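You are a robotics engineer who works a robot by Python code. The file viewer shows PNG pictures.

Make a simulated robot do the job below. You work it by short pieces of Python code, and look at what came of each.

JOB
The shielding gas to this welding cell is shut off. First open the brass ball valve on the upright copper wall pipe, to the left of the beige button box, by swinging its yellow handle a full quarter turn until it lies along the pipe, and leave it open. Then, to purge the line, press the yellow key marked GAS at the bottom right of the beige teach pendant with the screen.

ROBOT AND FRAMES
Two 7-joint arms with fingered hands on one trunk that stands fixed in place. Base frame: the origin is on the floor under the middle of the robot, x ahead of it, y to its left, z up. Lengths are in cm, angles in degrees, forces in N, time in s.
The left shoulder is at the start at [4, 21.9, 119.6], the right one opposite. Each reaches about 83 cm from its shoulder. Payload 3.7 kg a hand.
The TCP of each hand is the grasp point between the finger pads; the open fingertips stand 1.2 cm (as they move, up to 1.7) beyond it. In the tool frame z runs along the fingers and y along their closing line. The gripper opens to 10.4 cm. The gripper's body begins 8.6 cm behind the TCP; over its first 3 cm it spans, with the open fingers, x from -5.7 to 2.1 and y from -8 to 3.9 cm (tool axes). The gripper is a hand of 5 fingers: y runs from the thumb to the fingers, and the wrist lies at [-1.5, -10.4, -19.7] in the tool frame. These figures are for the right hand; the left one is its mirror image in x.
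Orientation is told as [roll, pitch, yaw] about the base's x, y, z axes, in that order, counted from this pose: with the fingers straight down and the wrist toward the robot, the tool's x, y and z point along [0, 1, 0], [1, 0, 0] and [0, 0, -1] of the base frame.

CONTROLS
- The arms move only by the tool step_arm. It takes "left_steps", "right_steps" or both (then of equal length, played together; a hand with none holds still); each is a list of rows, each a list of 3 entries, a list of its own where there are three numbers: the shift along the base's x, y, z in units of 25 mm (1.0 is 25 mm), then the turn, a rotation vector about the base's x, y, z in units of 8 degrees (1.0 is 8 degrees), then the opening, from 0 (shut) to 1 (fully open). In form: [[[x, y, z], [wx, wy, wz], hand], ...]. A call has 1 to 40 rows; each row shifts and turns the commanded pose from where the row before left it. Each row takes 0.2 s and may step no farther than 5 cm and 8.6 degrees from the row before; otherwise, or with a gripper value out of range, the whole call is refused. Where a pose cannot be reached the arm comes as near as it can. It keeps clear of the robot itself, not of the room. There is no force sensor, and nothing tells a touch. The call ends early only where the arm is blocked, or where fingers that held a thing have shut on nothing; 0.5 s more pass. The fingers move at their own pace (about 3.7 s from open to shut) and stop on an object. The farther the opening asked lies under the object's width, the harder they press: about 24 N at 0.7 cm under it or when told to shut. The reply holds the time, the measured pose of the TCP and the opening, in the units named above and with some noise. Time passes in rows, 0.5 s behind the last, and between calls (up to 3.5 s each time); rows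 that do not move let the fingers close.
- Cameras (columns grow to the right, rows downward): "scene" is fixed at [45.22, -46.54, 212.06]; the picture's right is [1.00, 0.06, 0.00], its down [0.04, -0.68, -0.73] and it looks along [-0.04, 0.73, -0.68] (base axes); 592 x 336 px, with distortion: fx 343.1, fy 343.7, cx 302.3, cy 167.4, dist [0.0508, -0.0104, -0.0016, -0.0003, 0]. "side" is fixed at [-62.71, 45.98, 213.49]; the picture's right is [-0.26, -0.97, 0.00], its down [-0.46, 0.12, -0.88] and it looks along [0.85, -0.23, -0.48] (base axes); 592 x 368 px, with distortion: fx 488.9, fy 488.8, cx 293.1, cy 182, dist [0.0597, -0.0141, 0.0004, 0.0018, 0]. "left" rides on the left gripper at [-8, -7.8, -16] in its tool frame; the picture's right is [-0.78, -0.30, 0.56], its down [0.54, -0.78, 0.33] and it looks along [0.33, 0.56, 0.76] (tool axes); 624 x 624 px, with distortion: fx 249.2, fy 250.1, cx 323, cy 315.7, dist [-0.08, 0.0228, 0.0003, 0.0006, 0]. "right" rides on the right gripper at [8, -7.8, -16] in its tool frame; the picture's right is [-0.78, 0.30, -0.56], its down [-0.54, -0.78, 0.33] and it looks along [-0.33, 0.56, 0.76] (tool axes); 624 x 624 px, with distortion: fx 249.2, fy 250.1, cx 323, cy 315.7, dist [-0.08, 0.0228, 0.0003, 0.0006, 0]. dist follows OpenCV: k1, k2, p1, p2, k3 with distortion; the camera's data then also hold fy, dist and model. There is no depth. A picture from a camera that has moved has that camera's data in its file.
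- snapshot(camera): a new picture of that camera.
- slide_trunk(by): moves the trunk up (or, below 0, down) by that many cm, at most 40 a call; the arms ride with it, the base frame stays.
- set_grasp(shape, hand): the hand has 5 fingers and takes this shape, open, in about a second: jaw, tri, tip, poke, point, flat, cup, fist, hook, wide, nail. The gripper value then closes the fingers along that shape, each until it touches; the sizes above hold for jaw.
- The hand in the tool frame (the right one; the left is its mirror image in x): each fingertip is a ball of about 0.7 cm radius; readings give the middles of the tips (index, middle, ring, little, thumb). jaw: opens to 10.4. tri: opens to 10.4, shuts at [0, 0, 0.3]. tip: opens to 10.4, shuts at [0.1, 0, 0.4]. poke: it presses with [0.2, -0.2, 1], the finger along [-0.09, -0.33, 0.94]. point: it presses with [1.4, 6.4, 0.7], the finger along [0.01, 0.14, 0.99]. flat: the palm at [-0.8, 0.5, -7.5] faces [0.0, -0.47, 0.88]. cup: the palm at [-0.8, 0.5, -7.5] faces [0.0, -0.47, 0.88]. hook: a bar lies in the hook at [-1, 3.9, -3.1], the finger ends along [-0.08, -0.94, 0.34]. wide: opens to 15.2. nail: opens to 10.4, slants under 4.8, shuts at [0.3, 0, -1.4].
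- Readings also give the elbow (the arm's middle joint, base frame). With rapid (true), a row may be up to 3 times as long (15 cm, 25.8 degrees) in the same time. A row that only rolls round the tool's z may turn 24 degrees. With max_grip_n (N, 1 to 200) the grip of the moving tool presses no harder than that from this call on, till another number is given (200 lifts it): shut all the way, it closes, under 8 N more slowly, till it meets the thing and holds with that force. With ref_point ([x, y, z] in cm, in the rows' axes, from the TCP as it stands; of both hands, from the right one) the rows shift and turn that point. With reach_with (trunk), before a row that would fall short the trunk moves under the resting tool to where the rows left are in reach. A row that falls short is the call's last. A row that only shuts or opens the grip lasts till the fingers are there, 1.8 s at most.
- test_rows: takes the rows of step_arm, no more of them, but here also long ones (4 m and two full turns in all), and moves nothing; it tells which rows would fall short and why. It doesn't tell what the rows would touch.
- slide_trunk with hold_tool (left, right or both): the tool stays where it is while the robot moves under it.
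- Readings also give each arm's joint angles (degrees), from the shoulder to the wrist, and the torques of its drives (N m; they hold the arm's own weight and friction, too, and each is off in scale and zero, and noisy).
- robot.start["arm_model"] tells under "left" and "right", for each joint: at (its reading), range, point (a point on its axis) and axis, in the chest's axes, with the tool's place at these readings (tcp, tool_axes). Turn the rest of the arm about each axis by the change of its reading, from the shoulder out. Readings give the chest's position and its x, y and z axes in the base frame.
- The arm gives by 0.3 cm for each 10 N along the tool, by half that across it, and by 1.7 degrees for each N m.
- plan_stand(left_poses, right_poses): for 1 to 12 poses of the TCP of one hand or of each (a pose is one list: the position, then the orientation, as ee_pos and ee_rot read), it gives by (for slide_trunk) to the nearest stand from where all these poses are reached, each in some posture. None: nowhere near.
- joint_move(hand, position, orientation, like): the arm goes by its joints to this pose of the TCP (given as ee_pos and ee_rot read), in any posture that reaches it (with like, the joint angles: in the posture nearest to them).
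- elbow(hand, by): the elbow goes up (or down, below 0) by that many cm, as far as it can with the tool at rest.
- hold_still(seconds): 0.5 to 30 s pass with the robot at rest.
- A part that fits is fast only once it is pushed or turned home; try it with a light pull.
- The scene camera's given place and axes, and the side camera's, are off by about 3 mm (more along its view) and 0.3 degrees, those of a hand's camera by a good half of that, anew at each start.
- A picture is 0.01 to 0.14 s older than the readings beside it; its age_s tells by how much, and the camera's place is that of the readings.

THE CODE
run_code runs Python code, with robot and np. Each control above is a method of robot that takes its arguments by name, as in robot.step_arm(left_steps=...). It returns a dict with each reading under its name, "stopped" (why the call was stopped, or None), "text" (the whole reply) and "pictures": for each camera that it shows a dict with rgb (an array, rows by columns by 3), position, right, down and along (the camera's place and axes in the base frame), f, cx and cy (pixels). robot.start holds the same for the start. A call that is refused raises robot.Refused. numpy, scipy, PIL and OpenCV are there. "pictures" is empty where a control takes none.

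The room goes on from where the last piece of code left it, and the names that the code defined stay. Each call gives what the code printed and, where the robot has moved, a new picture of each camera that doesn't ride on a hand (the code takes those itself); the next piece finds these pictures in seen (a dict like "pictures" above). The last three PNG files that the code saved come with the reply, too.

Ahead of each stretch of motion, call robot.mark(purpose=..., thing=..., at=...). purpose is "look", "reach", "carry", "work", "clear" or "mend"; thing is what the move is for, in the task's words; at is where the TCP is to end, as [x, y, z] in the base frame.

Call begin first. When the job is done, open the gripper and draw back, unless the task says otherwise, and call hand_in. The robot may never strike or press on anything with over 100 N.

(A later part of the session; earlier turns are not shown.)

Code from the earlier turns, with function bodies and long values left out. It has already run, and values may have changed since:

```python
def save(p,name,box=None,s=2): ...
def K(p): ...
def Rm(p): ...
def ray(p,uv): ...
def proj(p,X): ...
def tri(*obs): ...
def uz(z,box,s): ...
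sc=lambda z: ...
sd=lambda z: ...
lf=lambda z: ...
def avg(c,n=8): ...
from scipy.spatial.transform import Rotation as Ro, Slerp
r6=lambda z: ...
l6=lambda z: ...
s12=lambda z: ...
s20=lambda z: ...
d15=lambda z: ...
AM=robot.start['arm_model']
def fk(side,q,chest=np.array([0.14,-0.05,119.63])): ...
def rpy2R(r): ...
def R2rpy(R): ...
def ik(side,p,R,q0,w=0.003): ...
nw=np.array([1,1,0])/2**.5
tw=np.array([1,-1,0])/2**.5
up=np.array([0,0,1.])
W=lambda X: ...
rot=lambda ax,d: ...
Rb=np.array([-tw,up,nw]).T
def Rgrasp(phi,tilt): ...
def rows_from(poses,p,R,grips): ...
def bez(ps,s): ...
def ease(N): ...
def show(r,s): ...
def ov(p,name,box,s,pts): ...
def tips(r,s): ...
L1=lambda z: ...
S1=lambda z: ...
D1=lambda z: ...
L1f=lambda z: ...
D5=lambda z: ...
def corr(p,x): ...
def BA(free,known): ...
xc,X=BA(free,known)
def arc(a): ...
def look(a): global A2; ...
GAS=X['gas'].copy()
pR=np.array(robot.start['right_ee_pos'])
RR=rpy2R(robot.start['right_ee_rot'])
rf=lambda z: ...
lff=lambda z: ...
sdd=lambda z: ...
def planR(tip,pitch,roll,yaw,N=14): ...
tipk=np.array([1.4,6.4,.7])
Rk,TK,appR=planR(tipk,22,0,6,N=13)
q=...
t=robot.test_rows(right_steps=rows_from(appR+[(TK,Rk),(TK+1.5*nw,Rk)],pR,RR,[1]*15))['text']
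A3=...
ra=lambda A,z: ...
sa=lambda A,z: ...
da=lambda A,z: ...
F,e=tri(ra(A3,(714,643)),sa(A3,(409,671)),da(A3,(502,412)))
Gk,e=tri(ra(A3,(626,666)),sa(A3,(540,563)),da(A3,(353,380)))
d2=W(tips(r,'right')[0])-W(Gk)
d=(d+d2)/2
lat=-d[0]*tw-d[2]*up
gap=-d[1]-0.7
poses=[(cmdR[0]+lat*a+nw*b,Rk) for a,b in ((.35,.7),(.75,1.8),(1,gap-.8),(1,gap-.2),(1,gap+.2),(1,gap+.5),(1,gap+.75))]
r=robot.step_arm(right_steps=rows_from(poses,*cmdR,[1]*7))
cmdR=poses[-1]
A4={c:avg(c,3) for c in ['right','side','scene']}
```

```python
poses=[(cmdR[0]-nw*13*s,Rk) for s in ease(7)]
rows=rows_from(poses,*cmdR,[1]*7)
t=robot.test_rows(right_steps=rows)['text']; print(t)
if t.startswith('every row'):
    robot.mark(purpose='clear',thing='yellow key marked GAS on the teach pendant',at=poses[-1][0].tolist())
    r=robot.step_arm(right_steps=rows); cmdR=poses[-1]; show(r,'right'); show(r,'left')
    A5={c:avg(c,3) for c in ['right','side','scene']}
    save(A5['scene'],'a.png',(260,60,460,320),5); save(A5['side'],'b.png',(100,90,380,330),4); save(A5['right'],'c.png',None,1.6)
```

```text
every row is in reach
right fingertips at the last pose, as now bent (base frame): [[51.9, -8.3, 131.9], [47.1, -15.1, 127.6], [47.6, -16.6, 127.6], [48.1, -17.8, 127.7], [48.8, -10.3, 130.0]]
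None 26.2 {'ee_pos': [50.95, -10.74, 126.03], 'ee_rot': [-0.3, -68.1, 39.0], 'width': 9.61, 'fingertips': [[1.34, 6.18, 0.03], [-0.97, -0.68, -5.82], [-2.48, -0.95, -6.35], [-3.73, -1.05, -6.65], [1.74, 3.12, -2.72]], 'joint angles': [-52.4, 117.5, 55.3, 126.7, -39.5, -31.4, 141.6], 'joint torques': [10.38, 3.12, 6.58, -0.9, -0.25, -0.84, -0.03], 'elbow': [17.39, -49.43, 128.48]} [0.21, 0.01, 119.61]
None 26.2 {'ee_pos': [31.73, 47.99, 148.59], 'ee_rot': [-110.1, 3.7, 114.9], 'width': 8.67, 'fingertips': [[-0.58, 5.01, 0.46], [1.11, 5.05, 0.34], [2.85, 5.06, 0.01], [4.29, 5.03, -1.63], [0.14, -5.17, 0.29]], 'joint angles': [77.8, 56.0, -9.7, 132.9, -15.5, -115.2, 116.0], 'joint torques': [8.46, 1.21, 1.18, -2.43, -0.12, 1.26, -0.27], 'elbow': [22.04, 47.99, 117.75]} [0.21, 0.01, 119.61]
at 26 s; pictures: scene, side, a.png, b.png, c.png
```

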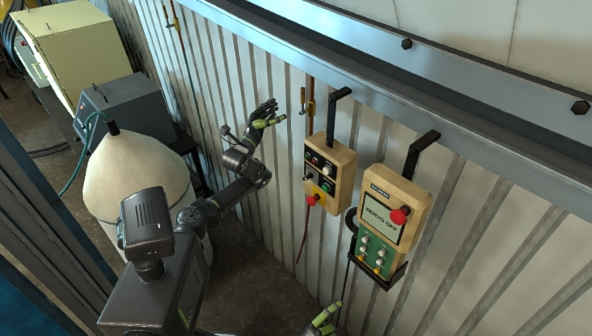

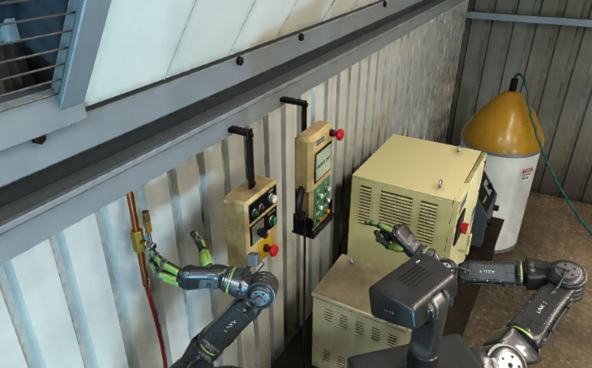

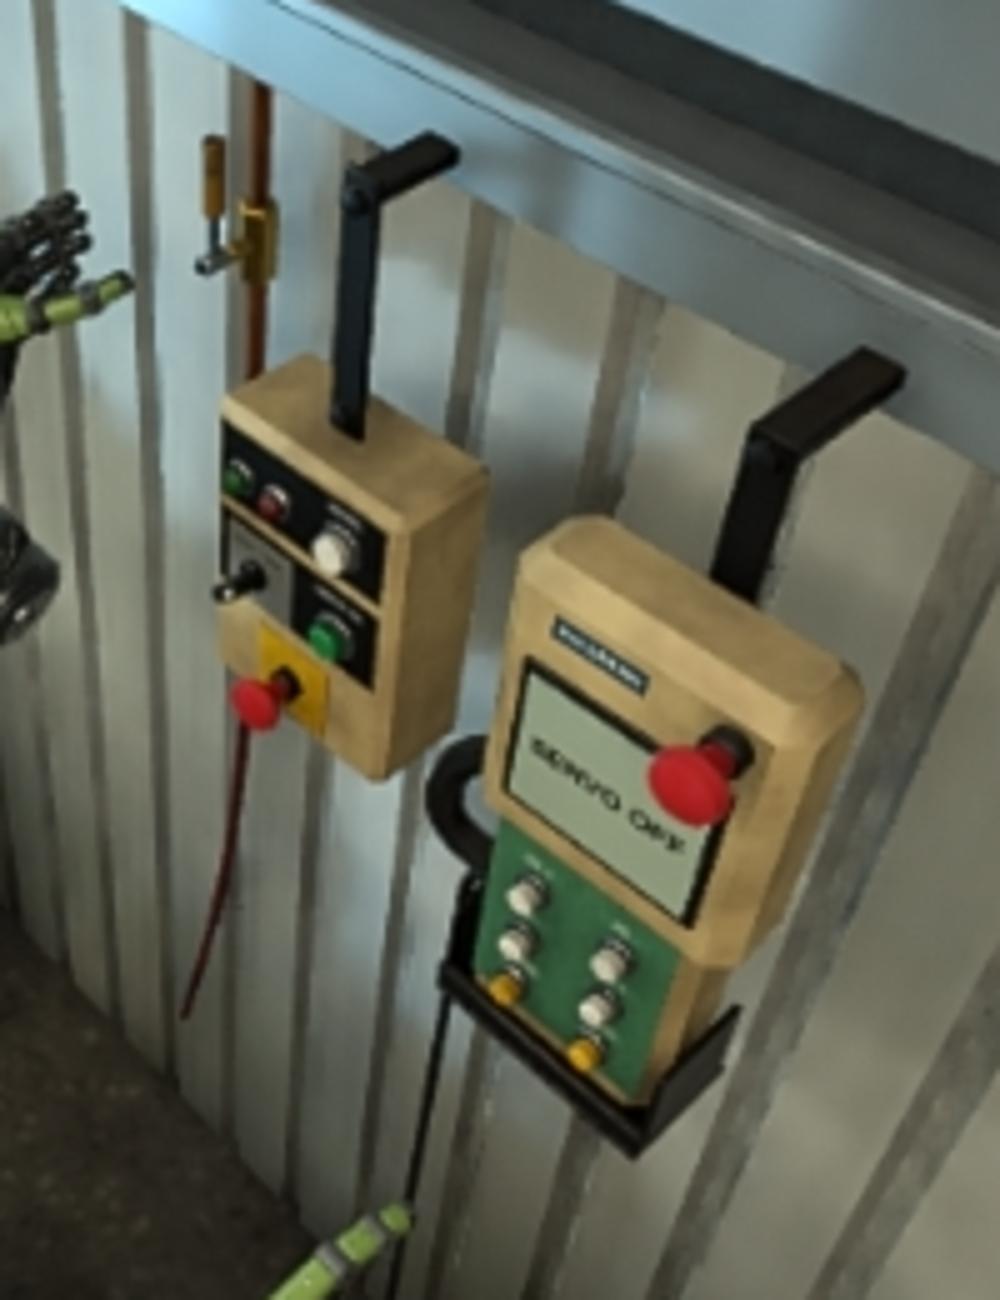

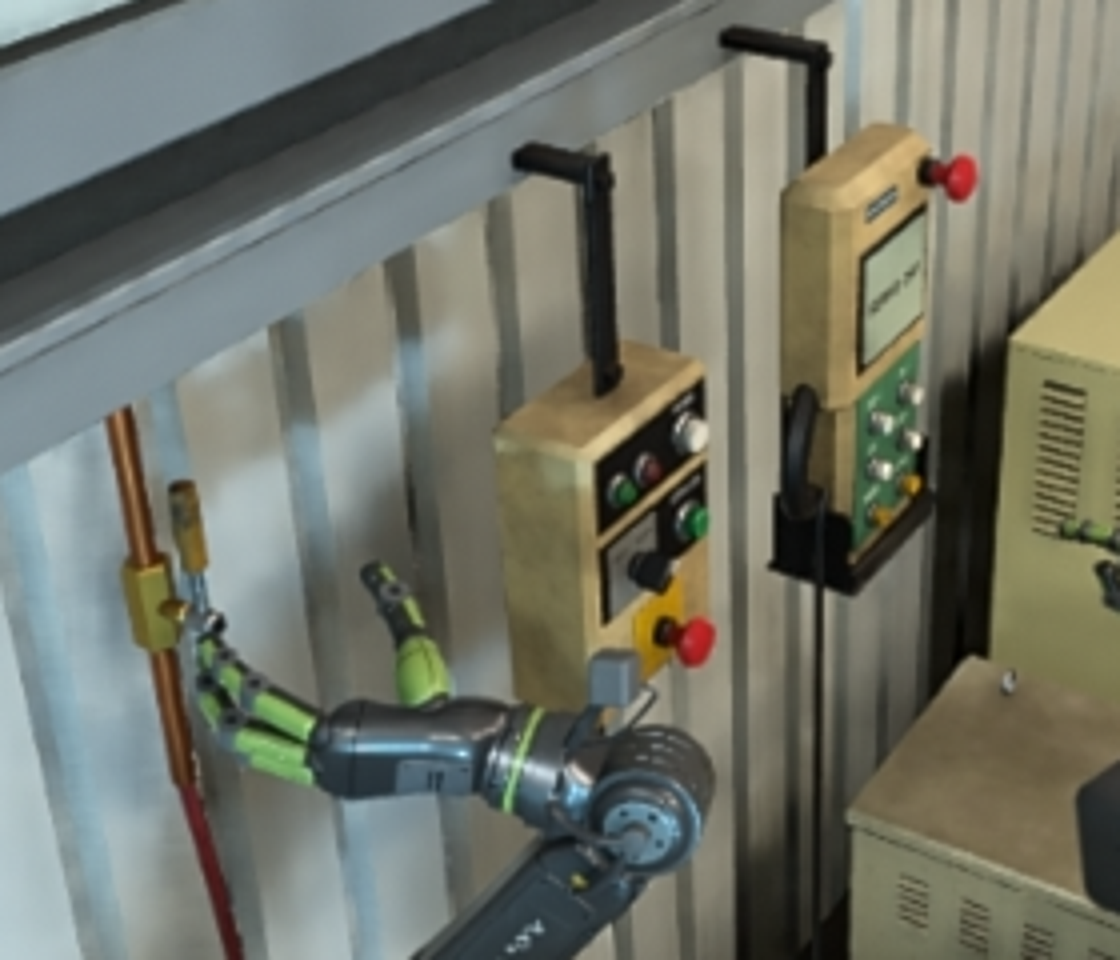

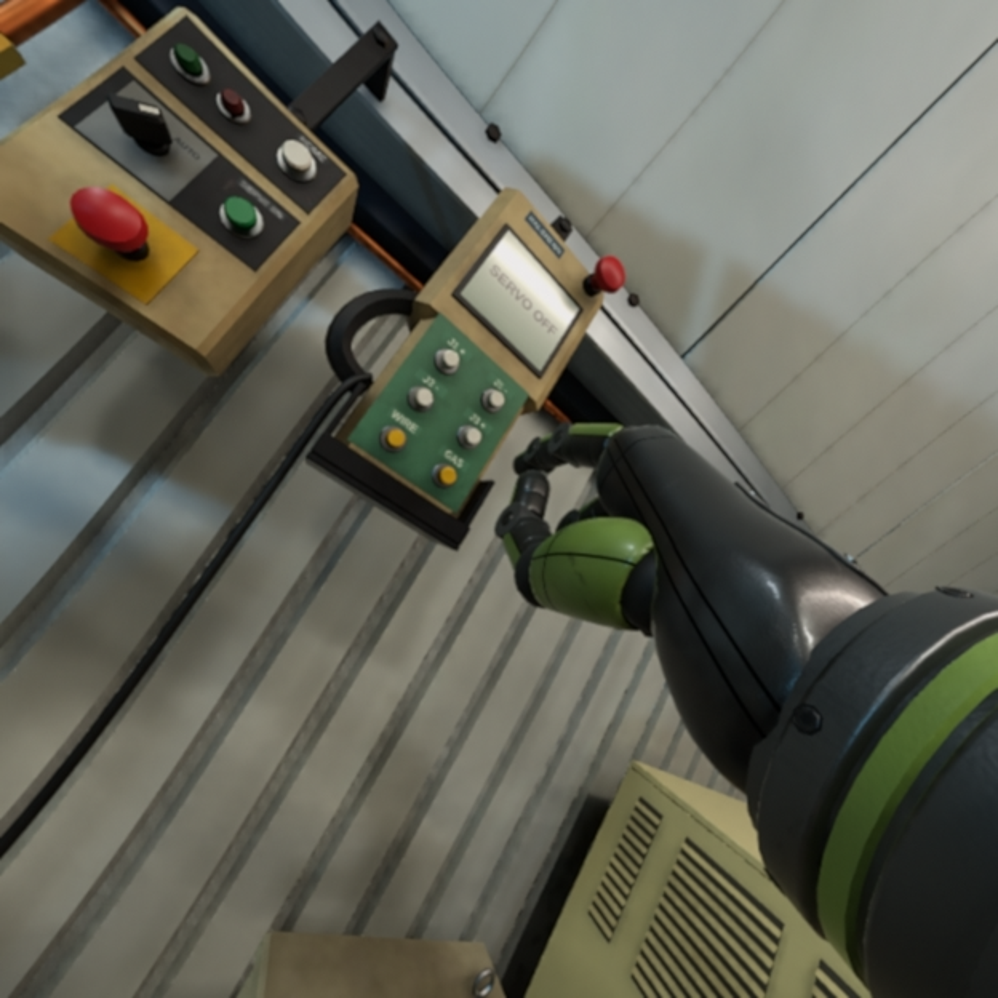

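Request:
hand_in()

```text
Handed in.
```

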